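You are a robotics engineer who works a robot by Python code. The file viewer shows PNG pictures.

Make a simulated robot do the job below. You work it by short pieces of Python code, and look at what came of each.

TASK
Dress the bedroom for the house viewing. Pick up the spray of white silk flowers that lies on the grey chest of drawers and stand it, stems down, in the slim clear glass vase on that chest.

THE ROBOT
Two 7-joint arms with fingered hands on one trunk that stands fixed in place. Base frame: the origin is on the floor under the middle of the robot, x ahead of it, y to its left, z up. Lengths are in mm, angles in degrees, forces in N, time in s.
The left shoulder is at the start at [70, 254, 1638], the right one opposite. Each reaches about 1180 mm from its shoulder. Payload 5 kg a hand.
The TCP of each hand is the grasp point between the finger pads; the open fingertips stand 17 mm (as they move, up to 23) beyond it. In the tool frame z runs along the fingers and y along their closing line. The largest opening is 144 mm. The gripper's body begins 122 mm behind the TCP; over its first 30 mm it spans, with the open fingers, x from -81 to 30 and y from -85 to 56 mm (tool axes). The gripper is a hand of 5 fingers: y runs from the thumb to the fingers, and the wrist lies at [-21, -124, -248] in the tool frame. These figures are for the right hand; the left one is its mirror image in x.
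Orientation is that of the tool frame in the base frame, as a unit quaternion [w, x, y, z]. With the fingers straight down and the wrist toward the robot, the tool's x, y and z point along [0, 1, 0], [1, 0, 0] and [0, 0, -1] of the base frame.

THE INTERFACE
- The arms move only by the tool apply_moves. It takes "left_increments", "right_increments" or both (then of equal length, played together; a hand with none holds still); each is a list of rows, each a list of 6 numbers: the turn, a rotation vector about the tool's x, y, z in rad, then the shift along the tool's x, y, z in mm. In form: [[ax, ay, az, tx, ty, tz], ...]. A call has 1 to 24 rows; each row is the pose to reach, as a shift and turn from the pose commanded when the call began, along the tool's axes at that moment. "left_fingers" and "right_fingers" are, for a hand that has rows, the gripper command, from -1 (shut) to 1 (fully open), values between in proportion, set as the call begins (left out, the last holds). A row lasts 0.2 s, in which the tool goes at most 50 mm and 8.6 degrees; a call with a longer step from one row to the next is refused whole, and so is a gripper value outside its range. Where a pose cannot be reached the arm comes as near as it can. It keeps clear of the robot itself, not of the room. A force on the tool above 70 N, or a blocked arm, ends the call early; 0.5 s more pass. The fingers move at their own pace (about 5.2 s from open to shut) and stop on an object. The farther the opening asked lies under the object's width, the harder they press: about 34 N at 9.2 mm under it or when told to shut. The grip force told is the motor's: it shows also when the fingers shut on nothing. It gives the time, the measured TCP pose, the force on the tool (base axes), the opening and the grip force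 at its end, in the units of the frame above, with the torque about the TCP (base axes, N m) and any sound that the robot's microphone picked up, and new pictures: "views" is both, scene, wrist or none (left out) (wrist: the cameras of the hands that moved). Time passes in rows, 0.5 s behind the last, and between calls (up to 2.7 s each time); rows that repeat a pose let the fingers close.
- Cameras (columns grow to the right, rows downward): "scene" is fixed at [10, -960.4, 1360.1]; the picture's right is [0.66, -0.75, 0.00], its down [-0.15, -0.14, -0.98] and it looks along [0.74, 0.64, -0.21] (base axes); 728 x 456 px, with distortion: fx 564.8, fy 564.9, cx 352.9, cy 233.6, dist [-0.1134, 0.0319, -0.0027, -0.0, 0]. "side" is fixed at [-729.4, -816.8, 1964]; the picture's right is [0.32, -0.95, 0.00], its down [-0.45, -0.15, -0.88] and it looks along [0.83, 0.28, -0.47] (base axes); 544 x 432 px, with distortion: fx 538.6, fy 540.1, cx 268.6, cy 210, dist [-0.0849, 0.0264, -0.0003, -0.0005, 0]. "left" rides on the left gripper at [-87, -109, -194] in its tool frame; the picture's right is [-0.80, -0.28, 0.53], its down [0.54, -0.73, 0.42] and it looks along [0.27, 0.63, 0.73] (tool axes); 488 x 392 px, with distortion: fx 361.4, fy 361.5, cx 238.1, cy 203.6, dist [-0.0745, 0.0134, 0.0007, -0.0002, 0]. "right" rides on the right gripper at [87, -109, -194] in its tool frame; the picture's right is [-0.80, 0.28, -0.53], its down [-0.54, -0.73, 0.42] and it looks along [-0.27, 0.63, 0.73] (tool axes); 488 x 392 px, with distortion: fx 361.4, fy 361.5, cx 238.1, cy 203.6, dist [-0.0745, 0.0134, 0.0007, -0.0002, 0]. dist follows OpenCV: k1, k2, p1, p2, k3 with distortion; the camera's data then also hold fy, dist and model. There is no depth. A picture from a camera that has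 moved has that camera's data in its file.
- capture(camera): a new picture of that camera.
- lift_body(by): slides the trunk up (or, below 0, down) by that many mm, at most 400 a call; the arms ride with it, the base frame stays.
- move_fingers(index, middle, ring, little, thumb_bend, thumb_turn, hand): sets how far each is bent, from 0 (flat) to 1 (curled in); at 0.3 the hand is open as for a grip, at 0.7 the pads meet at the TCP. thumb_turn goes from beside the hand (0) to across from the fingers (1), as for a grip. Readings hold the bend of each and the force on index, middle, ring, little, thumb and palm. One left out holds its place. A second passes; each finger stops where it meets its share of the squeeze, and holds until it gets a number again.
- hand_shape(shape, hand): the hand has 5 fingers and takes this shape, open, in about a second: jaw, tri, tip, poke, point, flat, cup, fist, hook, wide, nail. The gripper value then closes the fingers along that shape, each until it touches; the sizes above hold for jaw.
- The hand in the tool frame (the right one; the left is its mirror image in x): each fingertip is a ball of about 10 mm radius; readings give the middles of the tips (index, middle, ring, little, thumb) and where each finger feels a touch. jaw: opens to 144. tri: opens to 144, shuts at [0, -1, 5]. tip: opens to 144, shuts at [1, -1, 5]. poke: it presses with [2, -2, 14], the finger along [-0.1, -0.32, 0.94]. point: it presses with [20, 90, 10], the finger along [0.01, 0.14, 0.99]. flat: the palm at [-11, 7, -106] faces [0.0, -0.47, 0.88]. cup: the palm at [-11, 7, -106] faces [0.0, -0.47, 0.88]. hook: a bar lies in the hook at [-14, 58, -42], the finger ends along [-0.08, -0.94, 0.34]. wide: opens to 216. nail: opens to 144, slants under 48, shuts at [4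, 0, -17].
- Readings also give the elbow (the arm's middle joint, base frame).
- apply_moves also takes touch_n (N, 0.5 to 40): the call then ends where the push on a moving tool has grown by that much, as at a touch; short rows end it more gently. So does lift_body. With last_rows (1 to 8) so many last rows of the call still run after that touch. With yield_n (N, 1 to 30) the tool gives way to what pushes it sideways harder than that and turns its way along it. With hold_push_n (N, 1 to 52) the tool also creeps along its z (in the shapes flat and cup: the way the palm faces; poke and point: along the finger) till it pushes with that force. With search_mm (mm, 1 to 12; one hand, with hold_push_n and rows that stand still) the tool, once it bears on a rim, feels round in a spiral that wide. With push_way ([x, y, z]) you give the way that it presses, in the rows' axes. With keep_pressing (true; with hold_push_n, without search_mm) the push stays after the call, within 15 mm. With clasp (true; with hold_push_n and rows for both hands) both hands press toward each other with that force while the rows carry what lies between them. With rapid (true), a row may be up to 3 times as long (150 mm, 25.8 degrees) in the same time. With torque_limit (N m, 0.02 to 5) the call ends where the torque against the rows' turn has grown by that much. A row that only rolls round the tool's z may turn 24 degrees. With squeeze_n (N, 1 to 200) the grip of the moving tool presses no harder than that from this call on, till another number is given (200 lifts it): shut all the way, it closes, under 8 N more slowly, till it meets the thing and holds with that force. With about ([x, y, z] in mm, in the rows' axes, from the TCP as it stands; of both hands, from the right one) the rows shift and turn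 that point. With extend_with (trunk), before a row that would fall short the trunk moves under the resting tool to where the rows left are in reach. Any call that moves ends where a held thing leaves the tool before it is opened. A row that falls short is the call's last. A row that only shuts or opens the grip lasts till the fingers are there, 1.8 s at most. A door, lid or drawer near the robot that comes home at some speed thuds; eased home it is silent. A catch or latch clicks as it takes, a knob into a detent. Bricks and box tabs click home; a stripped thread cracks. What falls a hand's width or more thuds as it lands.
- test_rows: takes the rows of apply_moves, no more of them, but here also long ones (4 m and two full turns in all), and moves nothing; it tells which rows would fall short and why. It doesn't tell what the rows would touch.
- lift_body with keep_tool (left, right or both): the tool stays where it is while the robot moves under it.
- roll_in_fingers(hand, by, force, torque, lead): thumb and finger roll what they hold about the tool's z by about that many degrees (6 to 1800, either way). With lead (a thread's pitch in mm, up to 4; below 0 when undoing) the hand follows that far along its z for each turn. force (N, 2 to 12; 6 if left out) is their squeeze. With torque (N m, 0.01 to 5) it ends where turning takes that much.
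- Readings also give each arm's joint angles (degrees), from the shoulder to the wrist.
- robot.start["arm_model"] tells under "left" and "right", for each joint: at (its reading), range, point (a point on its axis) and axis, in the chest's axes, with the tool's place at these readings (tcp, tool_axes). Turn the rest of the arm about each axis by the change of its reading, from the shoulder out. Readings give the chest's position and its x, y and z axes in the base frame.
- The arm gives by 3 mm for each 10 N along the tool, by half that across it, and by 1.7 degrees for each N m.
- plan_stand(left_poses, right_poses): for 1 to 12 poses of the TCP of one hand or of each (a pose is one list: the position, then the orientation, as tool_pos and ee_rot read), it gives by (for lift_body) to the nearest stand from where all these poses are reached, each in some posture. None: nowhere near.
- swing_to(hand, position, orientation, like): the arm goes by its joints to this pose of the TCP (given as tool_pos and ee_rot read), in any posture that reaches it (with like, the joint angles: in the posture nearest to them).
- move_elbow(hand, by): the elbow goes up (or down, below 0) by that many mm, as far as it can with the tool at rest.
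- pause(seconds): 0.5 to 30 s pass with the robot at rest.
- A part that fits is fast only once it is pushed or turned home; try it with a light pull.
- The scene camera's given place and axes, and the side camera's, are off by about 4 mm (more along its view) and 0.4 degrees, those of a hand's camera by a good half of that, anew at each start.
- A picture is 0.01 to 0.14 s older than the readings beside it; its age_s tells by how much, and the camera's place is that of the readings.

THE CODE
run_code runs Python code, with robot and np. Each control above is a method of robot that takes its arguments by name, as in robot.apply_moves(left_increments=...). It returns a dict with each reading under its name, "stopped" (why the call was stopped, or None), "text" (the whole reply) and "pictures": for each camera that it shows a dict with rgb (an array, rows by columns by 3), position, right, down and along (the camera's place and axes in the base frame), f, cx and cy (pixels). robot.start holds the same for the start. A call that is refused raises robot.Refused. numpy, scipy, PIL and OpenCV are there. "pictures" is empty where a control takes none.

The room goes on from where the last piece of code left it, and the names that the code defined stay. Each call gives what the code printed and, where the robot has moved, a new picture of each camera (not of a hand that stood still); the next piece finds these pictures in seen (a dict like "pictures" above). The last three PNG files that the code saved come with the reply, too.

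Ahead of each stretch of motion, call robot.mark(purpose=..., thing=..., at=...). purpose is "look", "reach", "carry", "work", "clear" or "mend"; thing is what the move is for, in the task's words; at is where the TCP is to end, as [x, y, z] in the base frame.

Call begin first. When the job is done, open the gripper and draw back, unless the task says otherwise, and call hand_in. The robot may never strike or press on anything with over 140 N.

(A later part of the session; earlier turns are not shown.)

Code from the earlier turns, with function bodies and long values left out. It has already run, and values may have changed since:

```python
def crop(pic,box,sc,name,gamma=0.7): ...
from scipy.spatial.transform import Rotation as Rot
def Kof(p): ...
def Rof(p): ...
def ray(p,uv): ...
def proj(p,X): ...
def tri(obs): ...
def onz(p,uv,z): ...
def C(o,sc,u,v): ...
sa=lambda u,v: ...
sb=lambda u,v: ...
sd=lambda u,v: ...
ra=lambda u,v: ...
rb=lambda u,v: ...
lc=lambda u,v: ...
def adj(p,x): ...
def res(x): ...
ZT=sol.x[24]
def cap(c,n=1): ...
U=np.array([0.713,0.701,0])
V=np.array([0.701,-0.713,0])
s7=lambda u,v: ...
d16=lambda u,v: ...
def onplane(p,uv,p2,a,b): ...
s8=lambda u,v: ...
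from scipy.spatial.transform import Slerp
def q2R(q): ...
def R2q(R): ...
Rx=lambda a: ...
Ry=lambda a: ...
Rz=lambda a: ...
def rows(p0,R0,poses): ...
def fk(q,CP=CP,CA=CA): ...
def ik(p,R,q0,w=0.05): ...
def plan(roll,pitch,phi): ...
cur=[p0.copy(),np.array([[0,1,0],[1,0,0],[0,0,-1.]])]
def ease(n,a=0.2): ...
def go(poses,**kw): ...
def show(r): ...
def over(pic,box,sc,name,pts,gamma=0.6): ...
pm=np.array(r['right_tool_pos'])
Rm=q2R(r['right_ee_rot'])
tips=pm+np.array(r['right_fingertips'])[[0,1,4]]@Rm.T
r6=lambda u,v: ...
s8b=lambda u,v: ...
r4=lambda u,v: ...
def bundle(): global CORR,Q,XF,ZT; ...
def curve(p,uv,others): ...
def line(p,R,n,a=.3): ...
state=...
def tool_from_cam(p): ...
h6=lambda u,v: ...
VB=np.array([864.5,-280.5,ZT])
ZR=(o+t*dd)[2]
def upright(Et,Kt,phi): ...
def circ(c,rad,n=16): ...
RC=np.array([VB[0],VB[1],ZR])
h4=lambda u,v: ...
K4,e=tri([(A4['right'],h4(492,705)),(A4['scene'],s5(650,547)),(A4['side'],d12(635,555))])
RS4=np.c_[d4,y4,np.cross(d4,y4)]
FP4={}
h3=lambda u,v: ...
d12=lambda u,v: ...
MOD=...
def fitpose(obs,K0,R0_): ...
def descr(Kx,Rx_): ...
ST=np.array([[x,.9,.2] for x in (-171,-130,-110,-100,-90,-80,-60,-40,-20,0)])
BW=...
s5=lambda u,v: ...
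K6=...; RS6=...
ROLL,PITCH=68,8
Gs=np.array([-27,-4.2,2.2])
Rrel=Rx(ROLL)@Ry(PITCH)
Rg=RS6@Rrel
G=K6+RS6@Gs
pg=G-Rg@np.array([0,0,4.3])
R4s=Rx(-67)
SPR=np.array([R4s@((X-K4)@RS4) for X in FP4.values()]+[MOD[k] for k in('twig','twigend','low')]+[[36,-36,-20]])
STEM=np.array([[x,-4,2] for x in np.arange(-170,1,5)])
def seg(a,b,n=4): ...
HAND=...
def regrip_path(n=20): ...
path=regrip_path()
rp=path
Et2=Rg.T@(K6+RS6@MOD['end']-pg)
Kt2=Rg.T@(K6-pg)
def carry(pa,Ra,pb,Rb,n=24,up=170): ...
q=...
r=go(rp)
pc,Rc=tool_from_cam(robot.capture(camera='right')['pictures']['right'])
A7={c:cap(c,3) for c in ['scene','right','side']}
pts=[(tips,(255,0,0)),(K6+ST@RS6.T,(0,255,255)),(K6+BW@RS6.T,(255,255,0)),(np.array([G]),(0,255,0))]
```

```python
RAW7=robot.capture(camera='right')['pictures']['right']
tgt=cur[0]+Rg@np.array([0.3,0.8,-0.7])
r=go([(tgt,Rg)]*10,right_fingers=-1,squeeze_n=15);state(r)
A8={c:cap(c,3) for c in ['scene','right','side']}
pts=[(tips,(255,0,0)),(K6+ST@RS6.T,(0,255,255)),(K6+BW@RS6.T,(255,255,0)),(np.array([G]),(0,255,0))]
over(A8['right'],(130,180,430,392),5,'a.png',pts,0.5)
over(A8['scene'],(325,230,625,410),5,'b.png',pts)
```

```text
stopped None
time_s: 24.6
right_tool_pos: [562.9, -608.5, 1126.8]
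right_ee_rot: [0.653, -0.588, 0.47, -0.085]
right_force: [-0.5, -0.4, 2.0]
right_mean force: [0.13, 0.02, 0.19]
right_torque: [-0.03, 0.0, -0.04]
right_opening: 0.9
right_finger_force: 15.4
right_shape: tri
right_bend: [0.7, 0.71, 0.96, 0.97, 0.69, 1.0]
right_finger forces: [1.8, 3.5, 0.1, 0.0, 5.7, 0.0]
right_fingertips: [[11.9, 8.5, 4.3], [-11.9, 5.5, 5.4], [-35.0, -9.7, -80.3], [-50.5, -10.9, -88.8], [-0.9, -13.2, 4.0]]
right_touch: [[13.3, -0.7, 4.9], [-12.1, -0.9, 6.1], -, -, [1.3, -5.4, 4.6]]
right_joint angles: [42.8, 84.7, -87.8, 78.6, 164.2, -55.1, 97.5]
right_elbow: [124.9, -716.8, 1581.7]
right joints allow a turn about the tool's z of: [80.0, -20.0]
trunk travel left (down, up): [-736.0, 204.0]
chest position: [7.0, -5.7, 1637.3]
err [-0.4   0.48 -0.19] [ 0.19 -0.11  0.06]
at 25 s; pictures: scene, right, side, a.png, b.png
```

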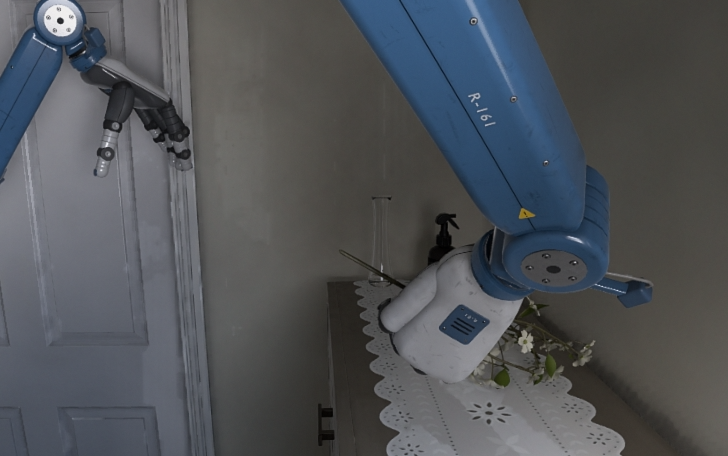

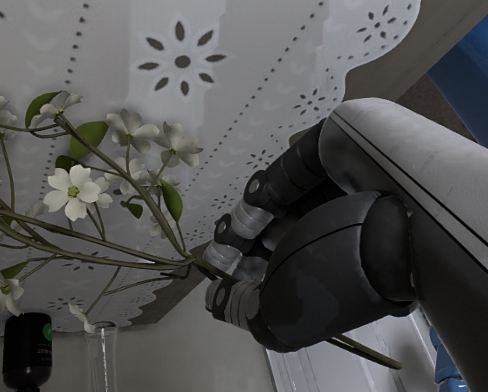

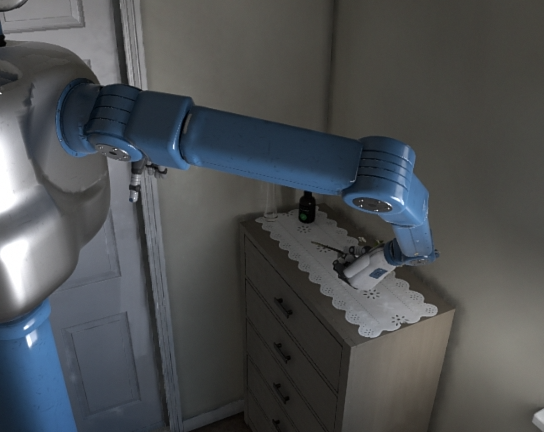

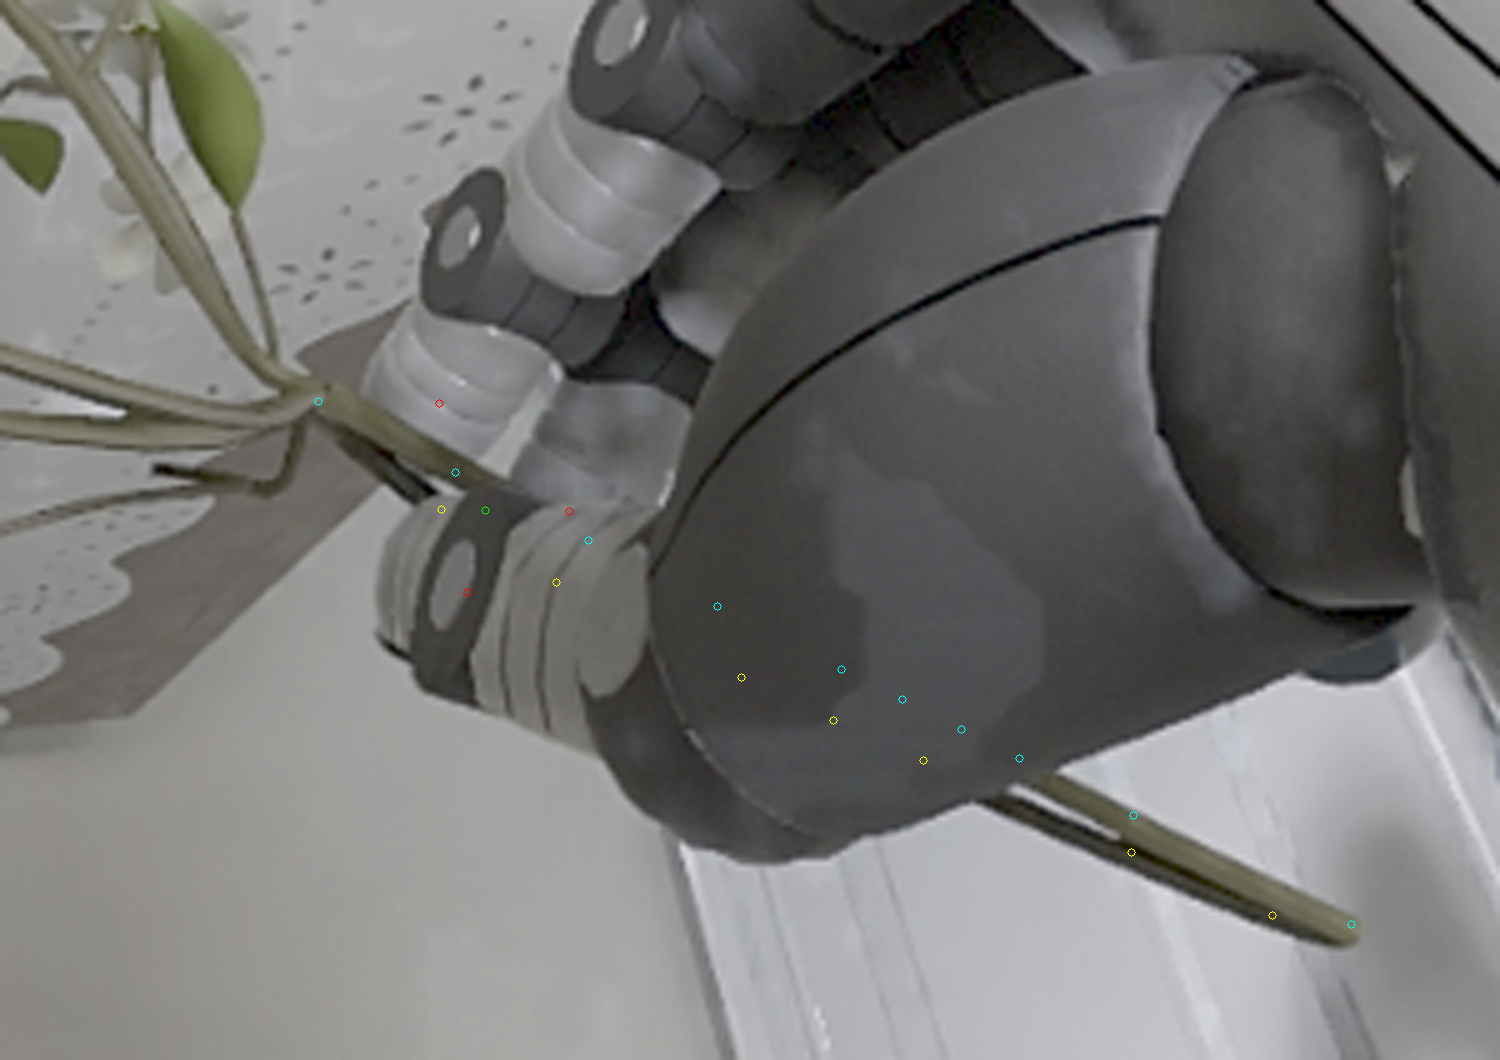

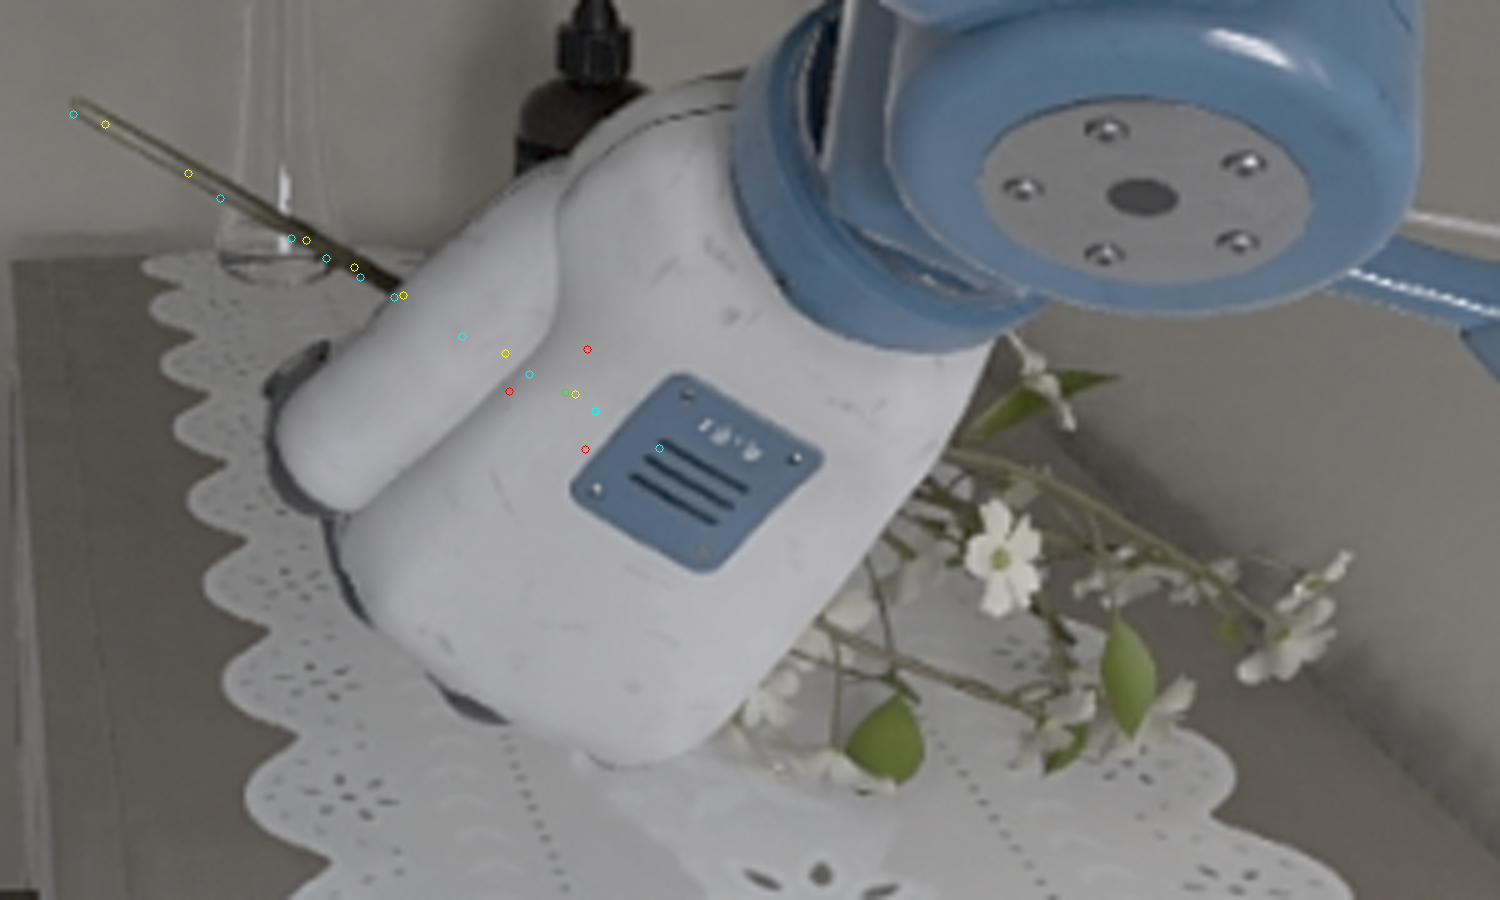

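```python
robot.mark(purpose='carry',thing='spray of white silk flowers',at=[float(VB[0]),float(VB[1]),float(ZR+32)])
pm8,Rm8=pm,Rm
path=line(cur[0]+[0,0,30],cur[1],5,.45)
r=go(path,squeeze_n=22);state(r)
A9={c:cap(c,3) for c in ['scene','right','side']}
mv=lambda X:pm+((X-pm8)@Rm8)@Rm.T
pts=[(tips,(255,0,0)),(mv(K6+ST@RS6.T),(0,255,255)),(mv(K6+BW@RS6.T),(255,255,0))]
over(A9['right'],(130,180,430,392),5,'a.png',pts,0.5)
over(A9['scene'],(325,210,625,390),5,'b.png',pts)
over(A9['side'],(300,205,410,300),12,'c.png',pts)
```

```text
stopped None
time_s: 25.9
right_tool_pos: [563.5, -608.3, 1155.1]
right_ee_rot: [0.653, -0.588, 0.47, -0.085]
right_force: [-0.3, 0.4, -0.9]
right_torque: [0.03, 0.05, 0.02]
right_opening: 0.0
right_finger_force: 21.9
right_shape: tri
right_bend: [0.7, 0.71, 1.0, 1.0, 0.69, 1.0]
right_finger forces: [9.5, 10.2, 0.0, 0.1, 19.7, 0.0]
right_fingertips: [[11.2, 7.9, 5.0], [-13.1, 4.2, 4.8], [-35.5, -7.1, -93.2], [-51.8, -7.7, -99.8], [-0.1, -11.7, 3.2]]
right_touch: [[13.0, 0.6, 5.1], [-12.4, -1.9, 5.4], -, -, [0.2, -4.7, 4.0]]
right_joint angles: [43.9, 87.2, -86.5, 81.7, 162.2, -55.3, 100.7]
right_elbow: [113.0, -718.7, 1598.8]
right joints allow a turn about the tool's z of: [80.0, -30.0]
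trunk travel left (down, up): [-736.0, 204.0]
chest position: [6.9, -5.7, 1637.3]
err [ 0.2   0.68 -1.89] [ 0.19 -0.11  0.06]
at 26 s; pictures: scene, right, side, a.png, b.png, c.png
```

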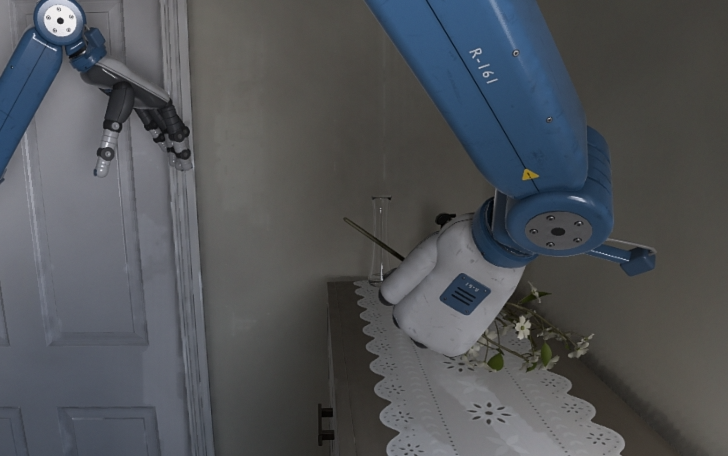

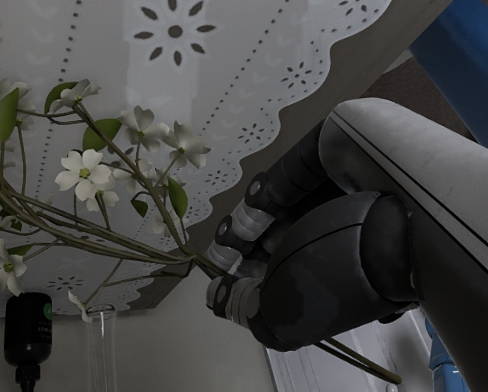

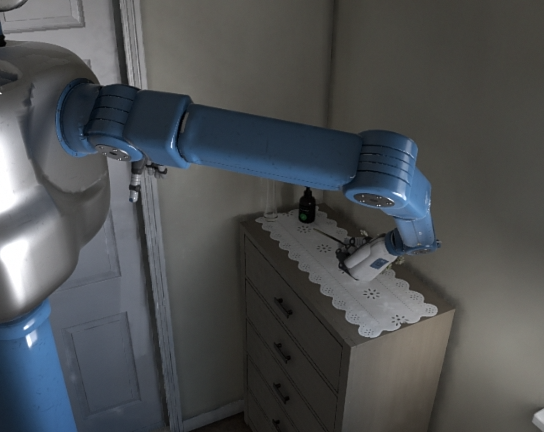

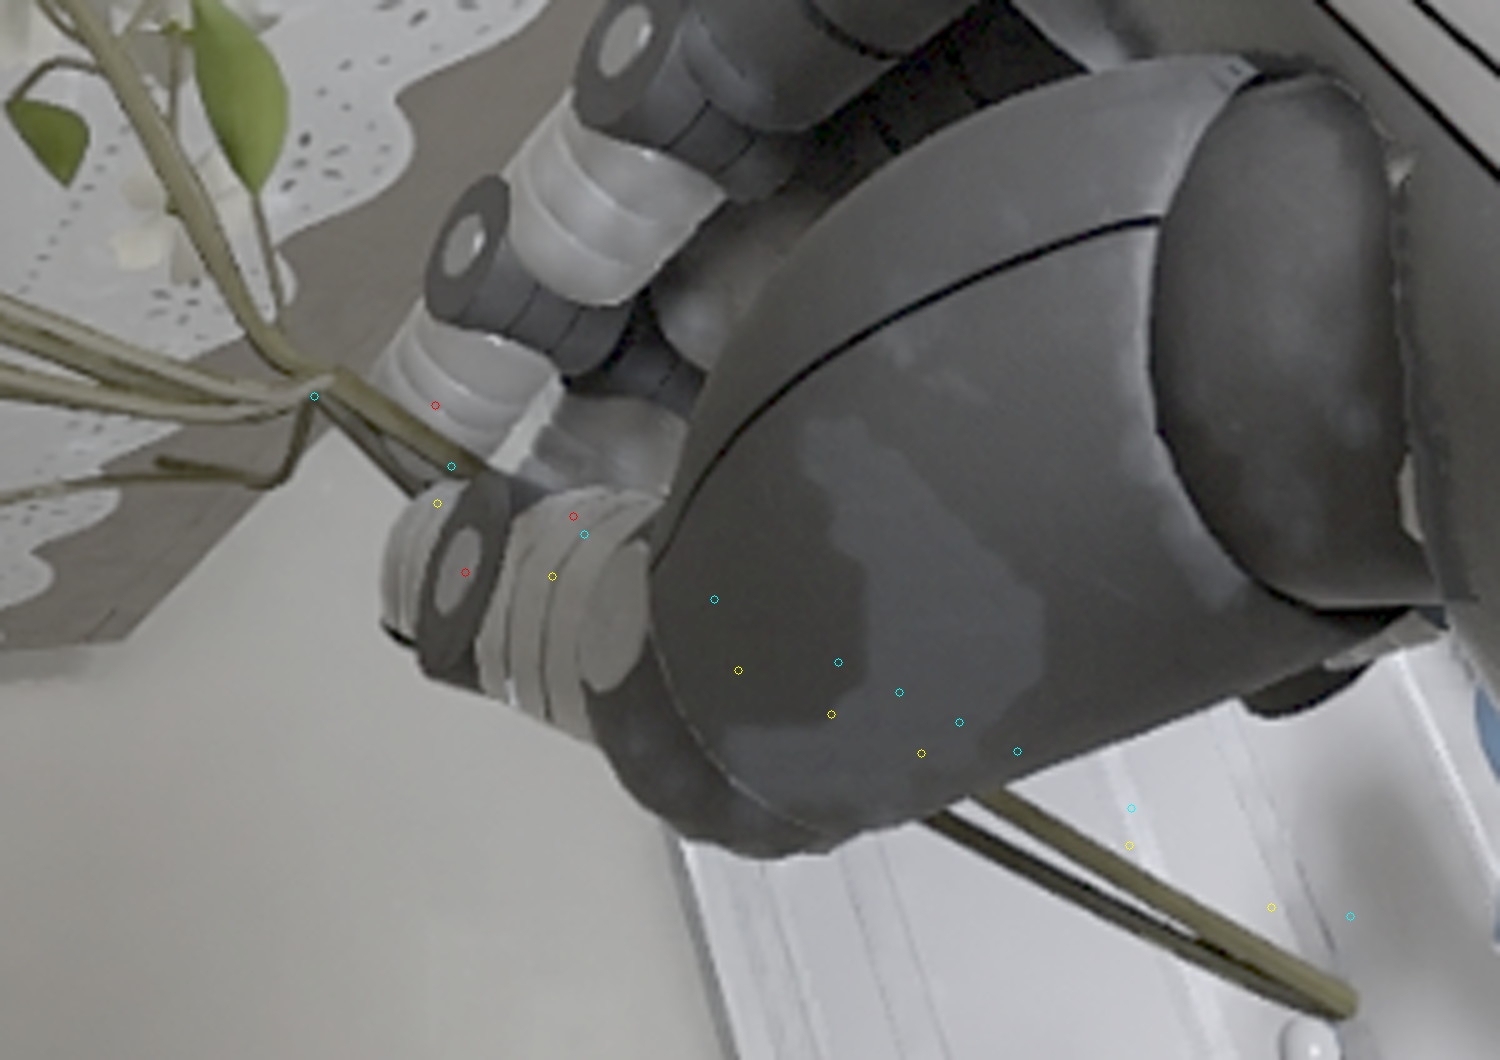

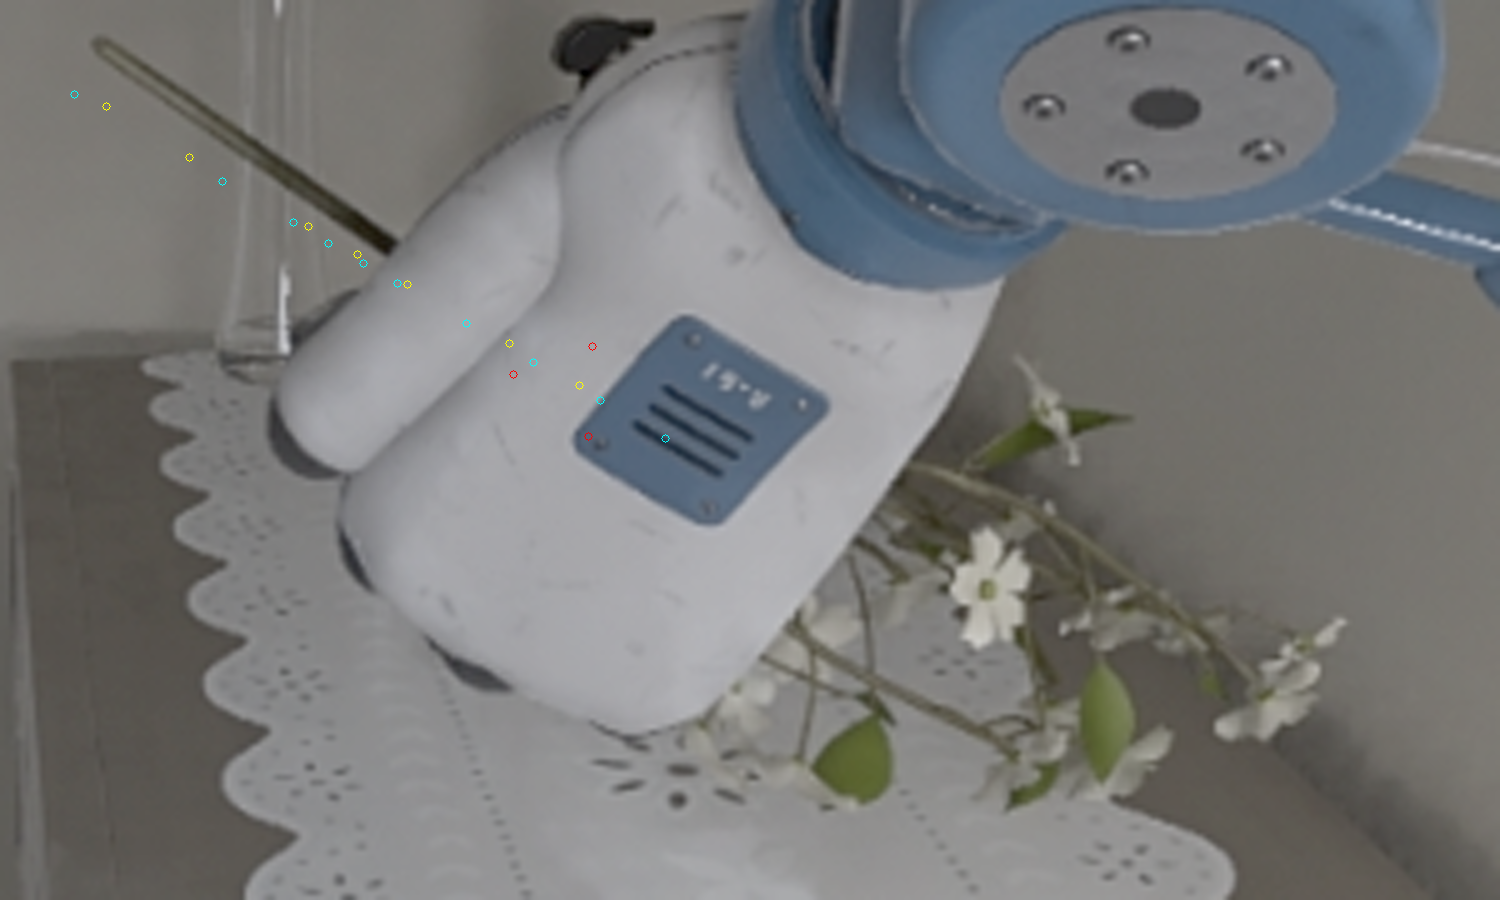

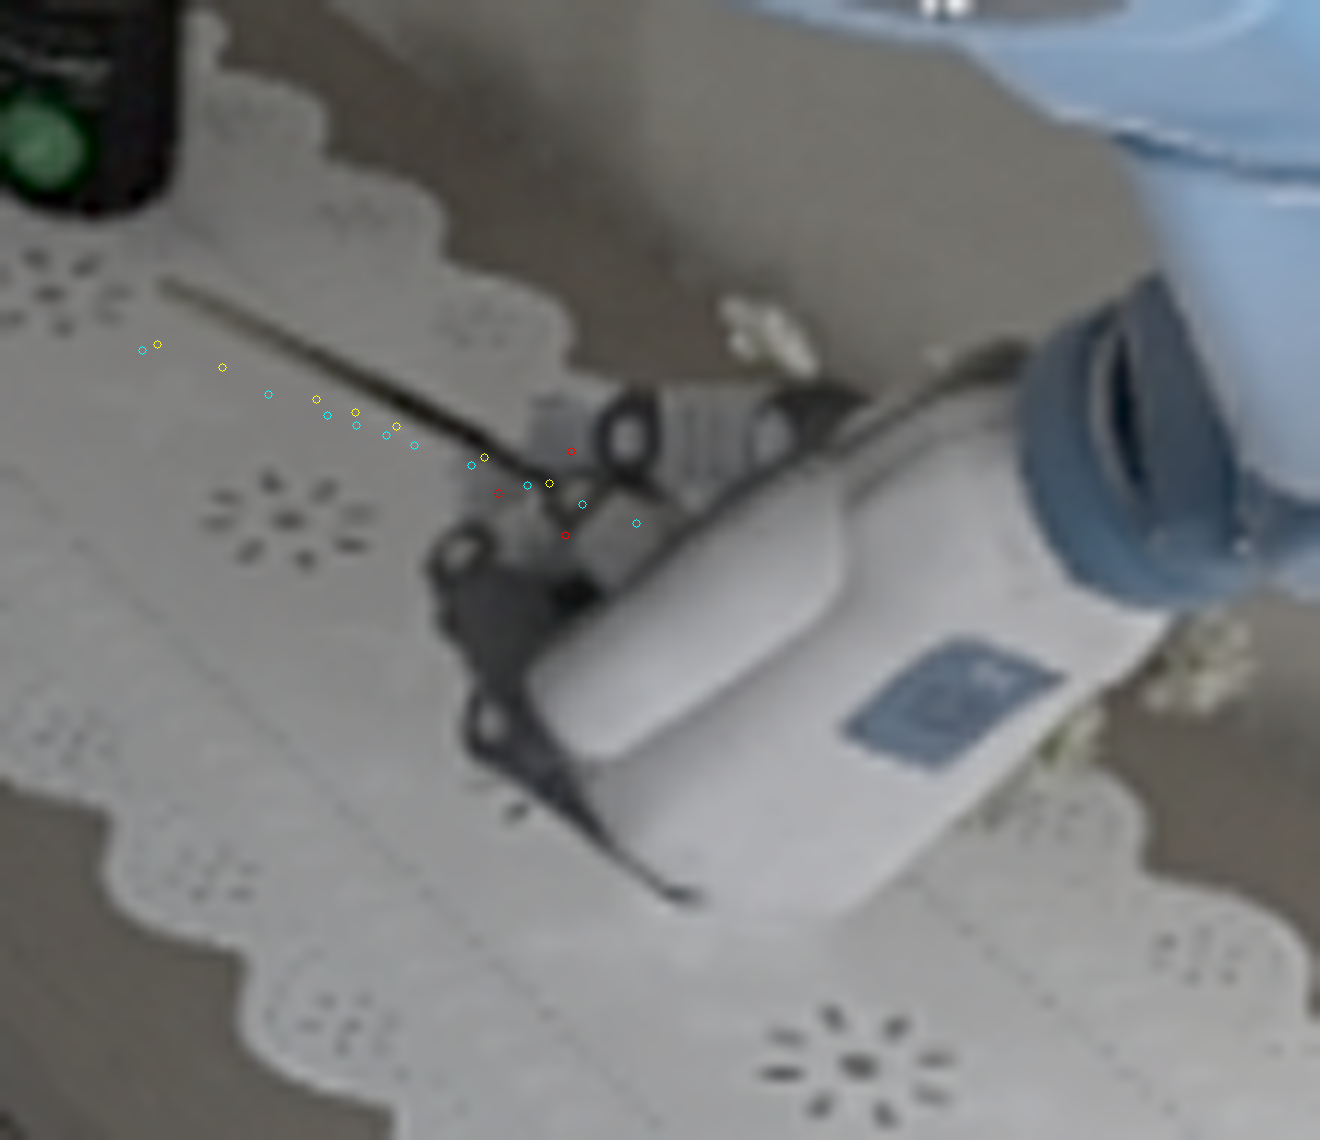

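```python
h5=lambda u,v:C((130,180),5,u,v);s5=lambda u,v:C((325,210),5,u,v);d12=lambda u,v:C((300,205),12,u,v)
a,b,c=A9['right'],A9['scene'],A9['side']
RAW9=robot.capture(camera='right')['pictures']['right'];pc,Rc=tool_from_cam(RAW9);print(pc,pm)
K9,RS9=fitpose([(a,'fork',h5(322,385)),(a,'end',h5(1352,1005)),(a,'twig',h5(272,482)),(a,'mid',np.array([84.,173])),(b,'end',s5(96,41)),(b,'mid',s5(988,588)),(b,'up2',s5(1048,415)),(b,'far',s5(1262,690)),(c,'end',d12(158,281))],mv(K6),RS6)
descr(K9,RS9)
Et=Rc.T@(K9+RS9@MOD['end']-pc);Kt=Rc.T@(K9-pc);RSt=Rc.T@RS9;print(Et,Kt)
SPt=Kt+SPR@RSt.T
def carry(pa,Ra,pb,Rb,n=24,up=150,c2=(-150,-130,25),pad=(1,2)):
    ss=np.clip(ease(n,.25),0,1);b0,b1,b2,b3=pa,pa+np.array([0,10,up]),pb+np.array(c2),pb
    sl=Slerp([0,1],Rot.from_matrix([Ra,Rb]));sr=np.r_[[0]*pad[0],np.clip(ease(n-sum(pad),.2),0,1),[1]*pad[1]]
    return [((1-s)**3*b0+3*s*(1-s)**2*b1+3*s*s*(1-s)*b2+s**3*b3,sl(u).as_matrix()) for s,u in zip(ss,sr)]
for phi in (48,55,62):
  for pad in ((1,2),(0,5)):
    Rf=upright(Et,Kt,phi);ph=np.array([VB[0],VB[1],ZR+30])-Rf@Et
    cp=carry(cur[0],cur[1],ph,Rf,pad=pad);ins=[(ph-[0,0,70],Rf),(ph-[0,0,145],Rf),(ph-[0,0,145]-Rf[:,2]*150,Rf)]
    q=np.array(r['right_joint angles']);mx=0
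    for p,R in cp:
        q2,e=ik(p,R,q);mx=max(mx,np.abs(q2-q).max());q=q2
    print(phi,pad,'maxstep',round(mx),q.round(),'U',((ph+SPt@Rf.T)@U).max().round(),robot.test_rows(right_increments=rows(cur[0],cur[1],cp))['text'].split('\n')[0],'|',robot.test_rows(right_increments=rows(cur[0],cur[1],cp[2:-1]+ins))['text'].split('\n')[0])
over(A9['right'],(40,270,180,392),9,'a.png',[(circ(RC,19.5),(255,0,0)),(circ(VB+[0,0,10],24.5),(255,255,0)),(np.array([VB+[0,0,h] for h in range(0,180,20)]),(0,255,255)),(np.array([XF['M1']]),(255,0,255))],0.5)
```

```text
[ 563.09 -606.64 1155.3 ] [ 563.5 -608.3 1155.1]
res [ 0.5  0.5  0.2  0.2 -4.3 -0.3  0.7  1.5  0.2  0.8  0.6  0.6 -0.7  0.5  1.1  0.9  0.4  1.3]
fork [ 579.79 -624.75 1140.91] end [ 477.55 -531.27 1242.85] heading -42.4 pitch -36.3 roll 24.2
[-141.56  -13.85  -20.8 ] [28.49 -0.58  1.36]
48 (1, 2) maxstep 7 [ 57.  58. -87.  98. 119.  45.  44.] U 453.0 every row is in reach | every row is in reach
48 (0, 5) maxstep 19 [  91.   49. -136.   98.  129.   64.   60.] U 453.0 every row is in reach | every row is in reach
55 (1, 2) maxstep 35 [  92.   50. -138.   94.  119.   60.   69.] U 452.0 every row is in reach | every row is in reach
55 (0, 5) maxstep 67 [  91.   50. -136.   94.  119.   59.   69.] U 452.0 every row is in reach | every row is in reach
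62 (1, 2) maxstep 70 [  92.   50. -137.   90.  108.   56.   79.] U 451.0 every row is in reach | every row is in reach
62 (0, 5) maxstep 74 [  91.   51. -135.   90.  108.   55.   79.] U 451.0 every row is in reach | every row is in reach
at 26 s; pictures: scene, side, a.png
```

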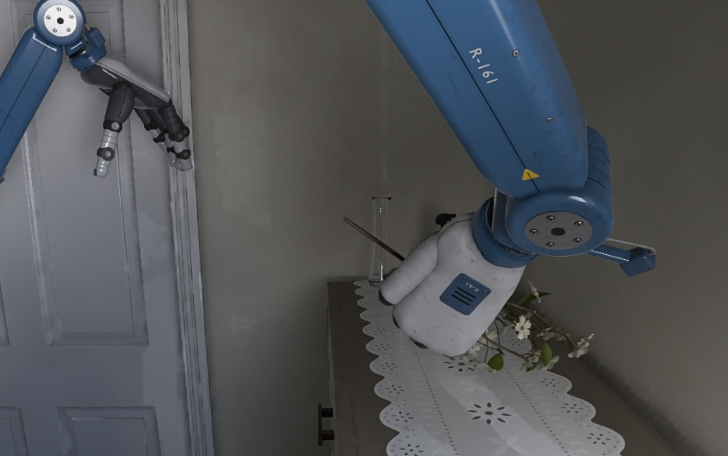

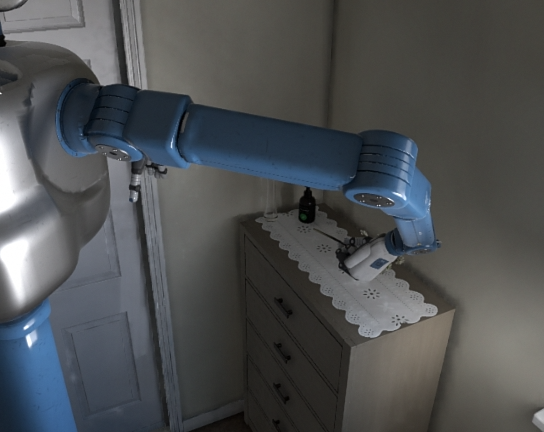

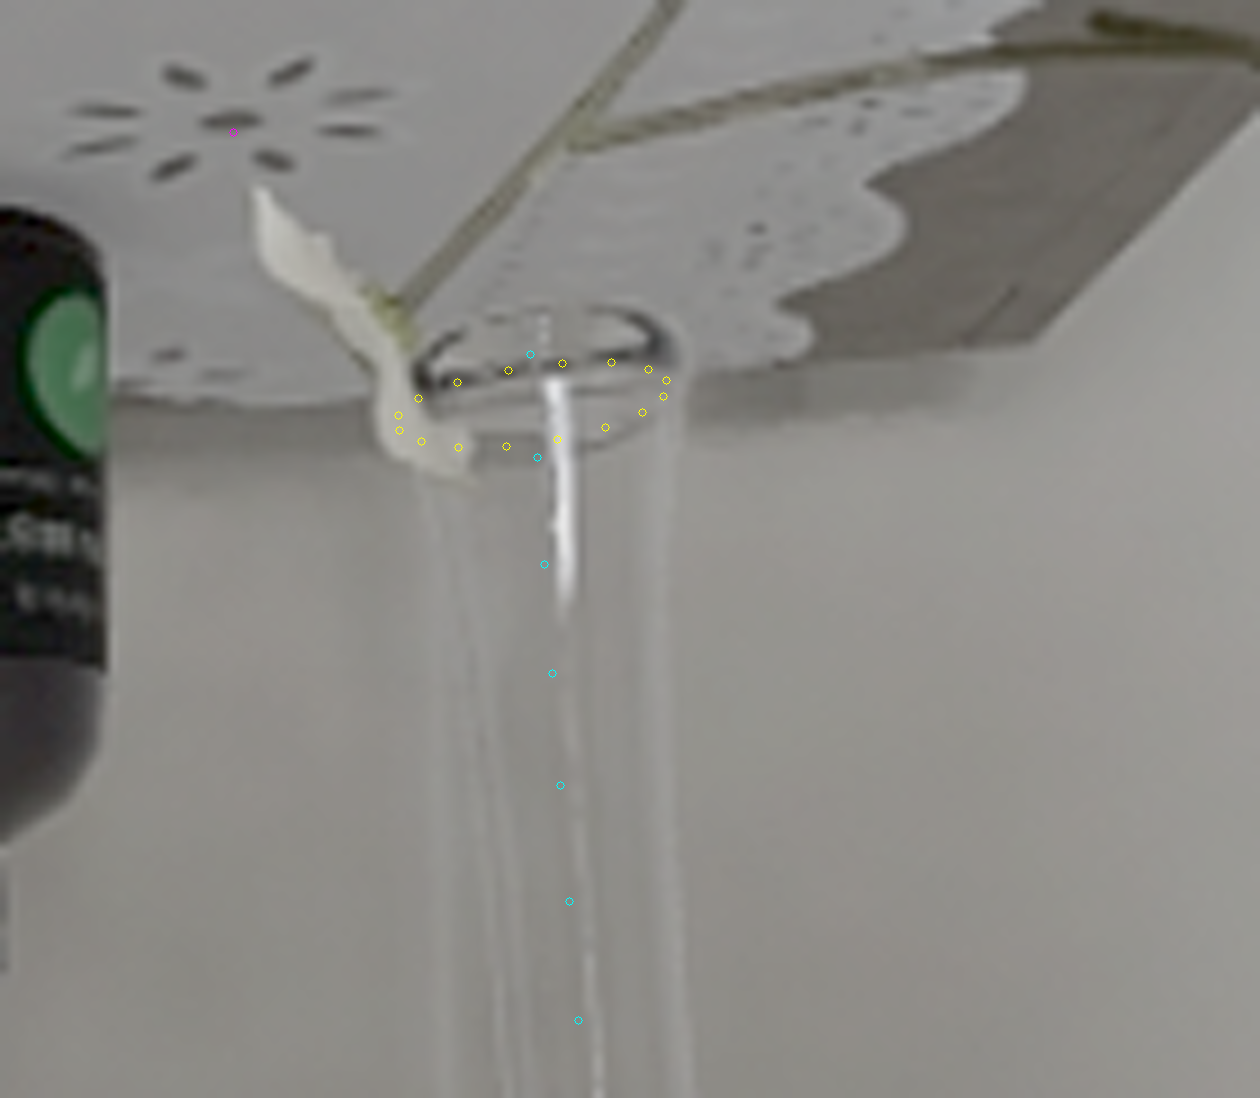

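```python
PHI=48
Rf=upright(Et,Kt,PHI);ph=np.array([VB[0],VB[1],ZR+30])-Rf@Et
cp=carry(cur[0],cur[1],ph,Rf,pad=(1,2))
ok=True;out=[]
for p,R in cp:
    al=np.r_[p+SPt@R.T,p+HAND@R.T,[p+R@Et]]
    dcol=lambda c,zt:np.min(np.hypot(np.linalg.norm(al[:,:2]-c,axis=1),np.maximum(0,al[:,2]-zt)))
    out.append([al[:,2].min()-ZT,(al@U).max(),(al@V).max(),dcol(np.array([902,-402]),1175),dcol(VB[:2],ZR)])
out=np.array(out);print(out.min(0),out.max(0))
if out[:,1].max()<465 and out[:,2].max()<1030 and out[:,3].min()>70 and out[:,4].min()>25:
    r=go(cp);state(r)
    B1={c:cap(c,3) for c in ['scene','right','side']}
    RAW10=robot.capture(camera='right')['pictures']['right'];pc,Rc=tool_from_cam(RAW10);print(pc)
    pts=[(np.array([pc+Rc@Et,pc+Rc@Kt]),(0,255,255)),(circ(RC,19.5),(255,0,0)),(circ(VB+[0,0,8],24.5),(255,255,0))]
    over(B1['right'],(268,232,488,392),6,'a.png',pts,0.5)
    over(B1['scene'],(340,130,430,230),12,'b.png',pts)
    over(B1['side'],(240,110,310,200),14,'c.png',pts)
```

```text
[ 36.27  12.08 870.13 135.    30.  ] [ 235.89  452.88 1017.67  349.35  415.54]
stopped None
time_s: 31.0
right_tool_pos: [868.5, -282.0, 1374.8]
right_ee_rot: [-0.278, 0.592, 0.292, 0.699]
right_force: [-0.5, -0.5, -0.5]
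right_torque: [0.0, 0.01, 0.02]
right_opening: 0.0
right_finger_force: 22.6
right_shape: tri
right_bend: [0.7, 0.71, 1.0, 1.0, 0.69, 1.0]
right_finger forces: [9.6, 11.7, 0.0, 0.1, 21.2, 0.0]
right_fingertips: [[10.7, 6.8, 5.4], [-13.1, 4.2, 4.8], [-35.5, -7.1, -93.2], [-51.8, -7.7, -99.8], [-0.1, -11.7, 3.2]]
right_touch: [[12.0, 1.0, 3.7], [-11.1, -2.0, 4.9], -, -, [0.1, -4.3, 3.9]]
right_joint angles: [48.4, 57.2, -75.4, 98.8, 117.8, 41.0, 40.0]
right_elbow: [287.4, -628.9, 1453.4]
right joints allow a turn about the tool's z of: [40.0, -290.0]
trunk travel left (down, up): [-736.0, 204.0]
chest position: [7.3, -3.2, 1637.7]
err [ 0.38 -1.34 -0.85] [-0.02 -0.12 -0.07]
[ 868.15 -281.07 1375.95]
at 31 s; pictures: scene, right, side, a.png, b.png, c.png
```

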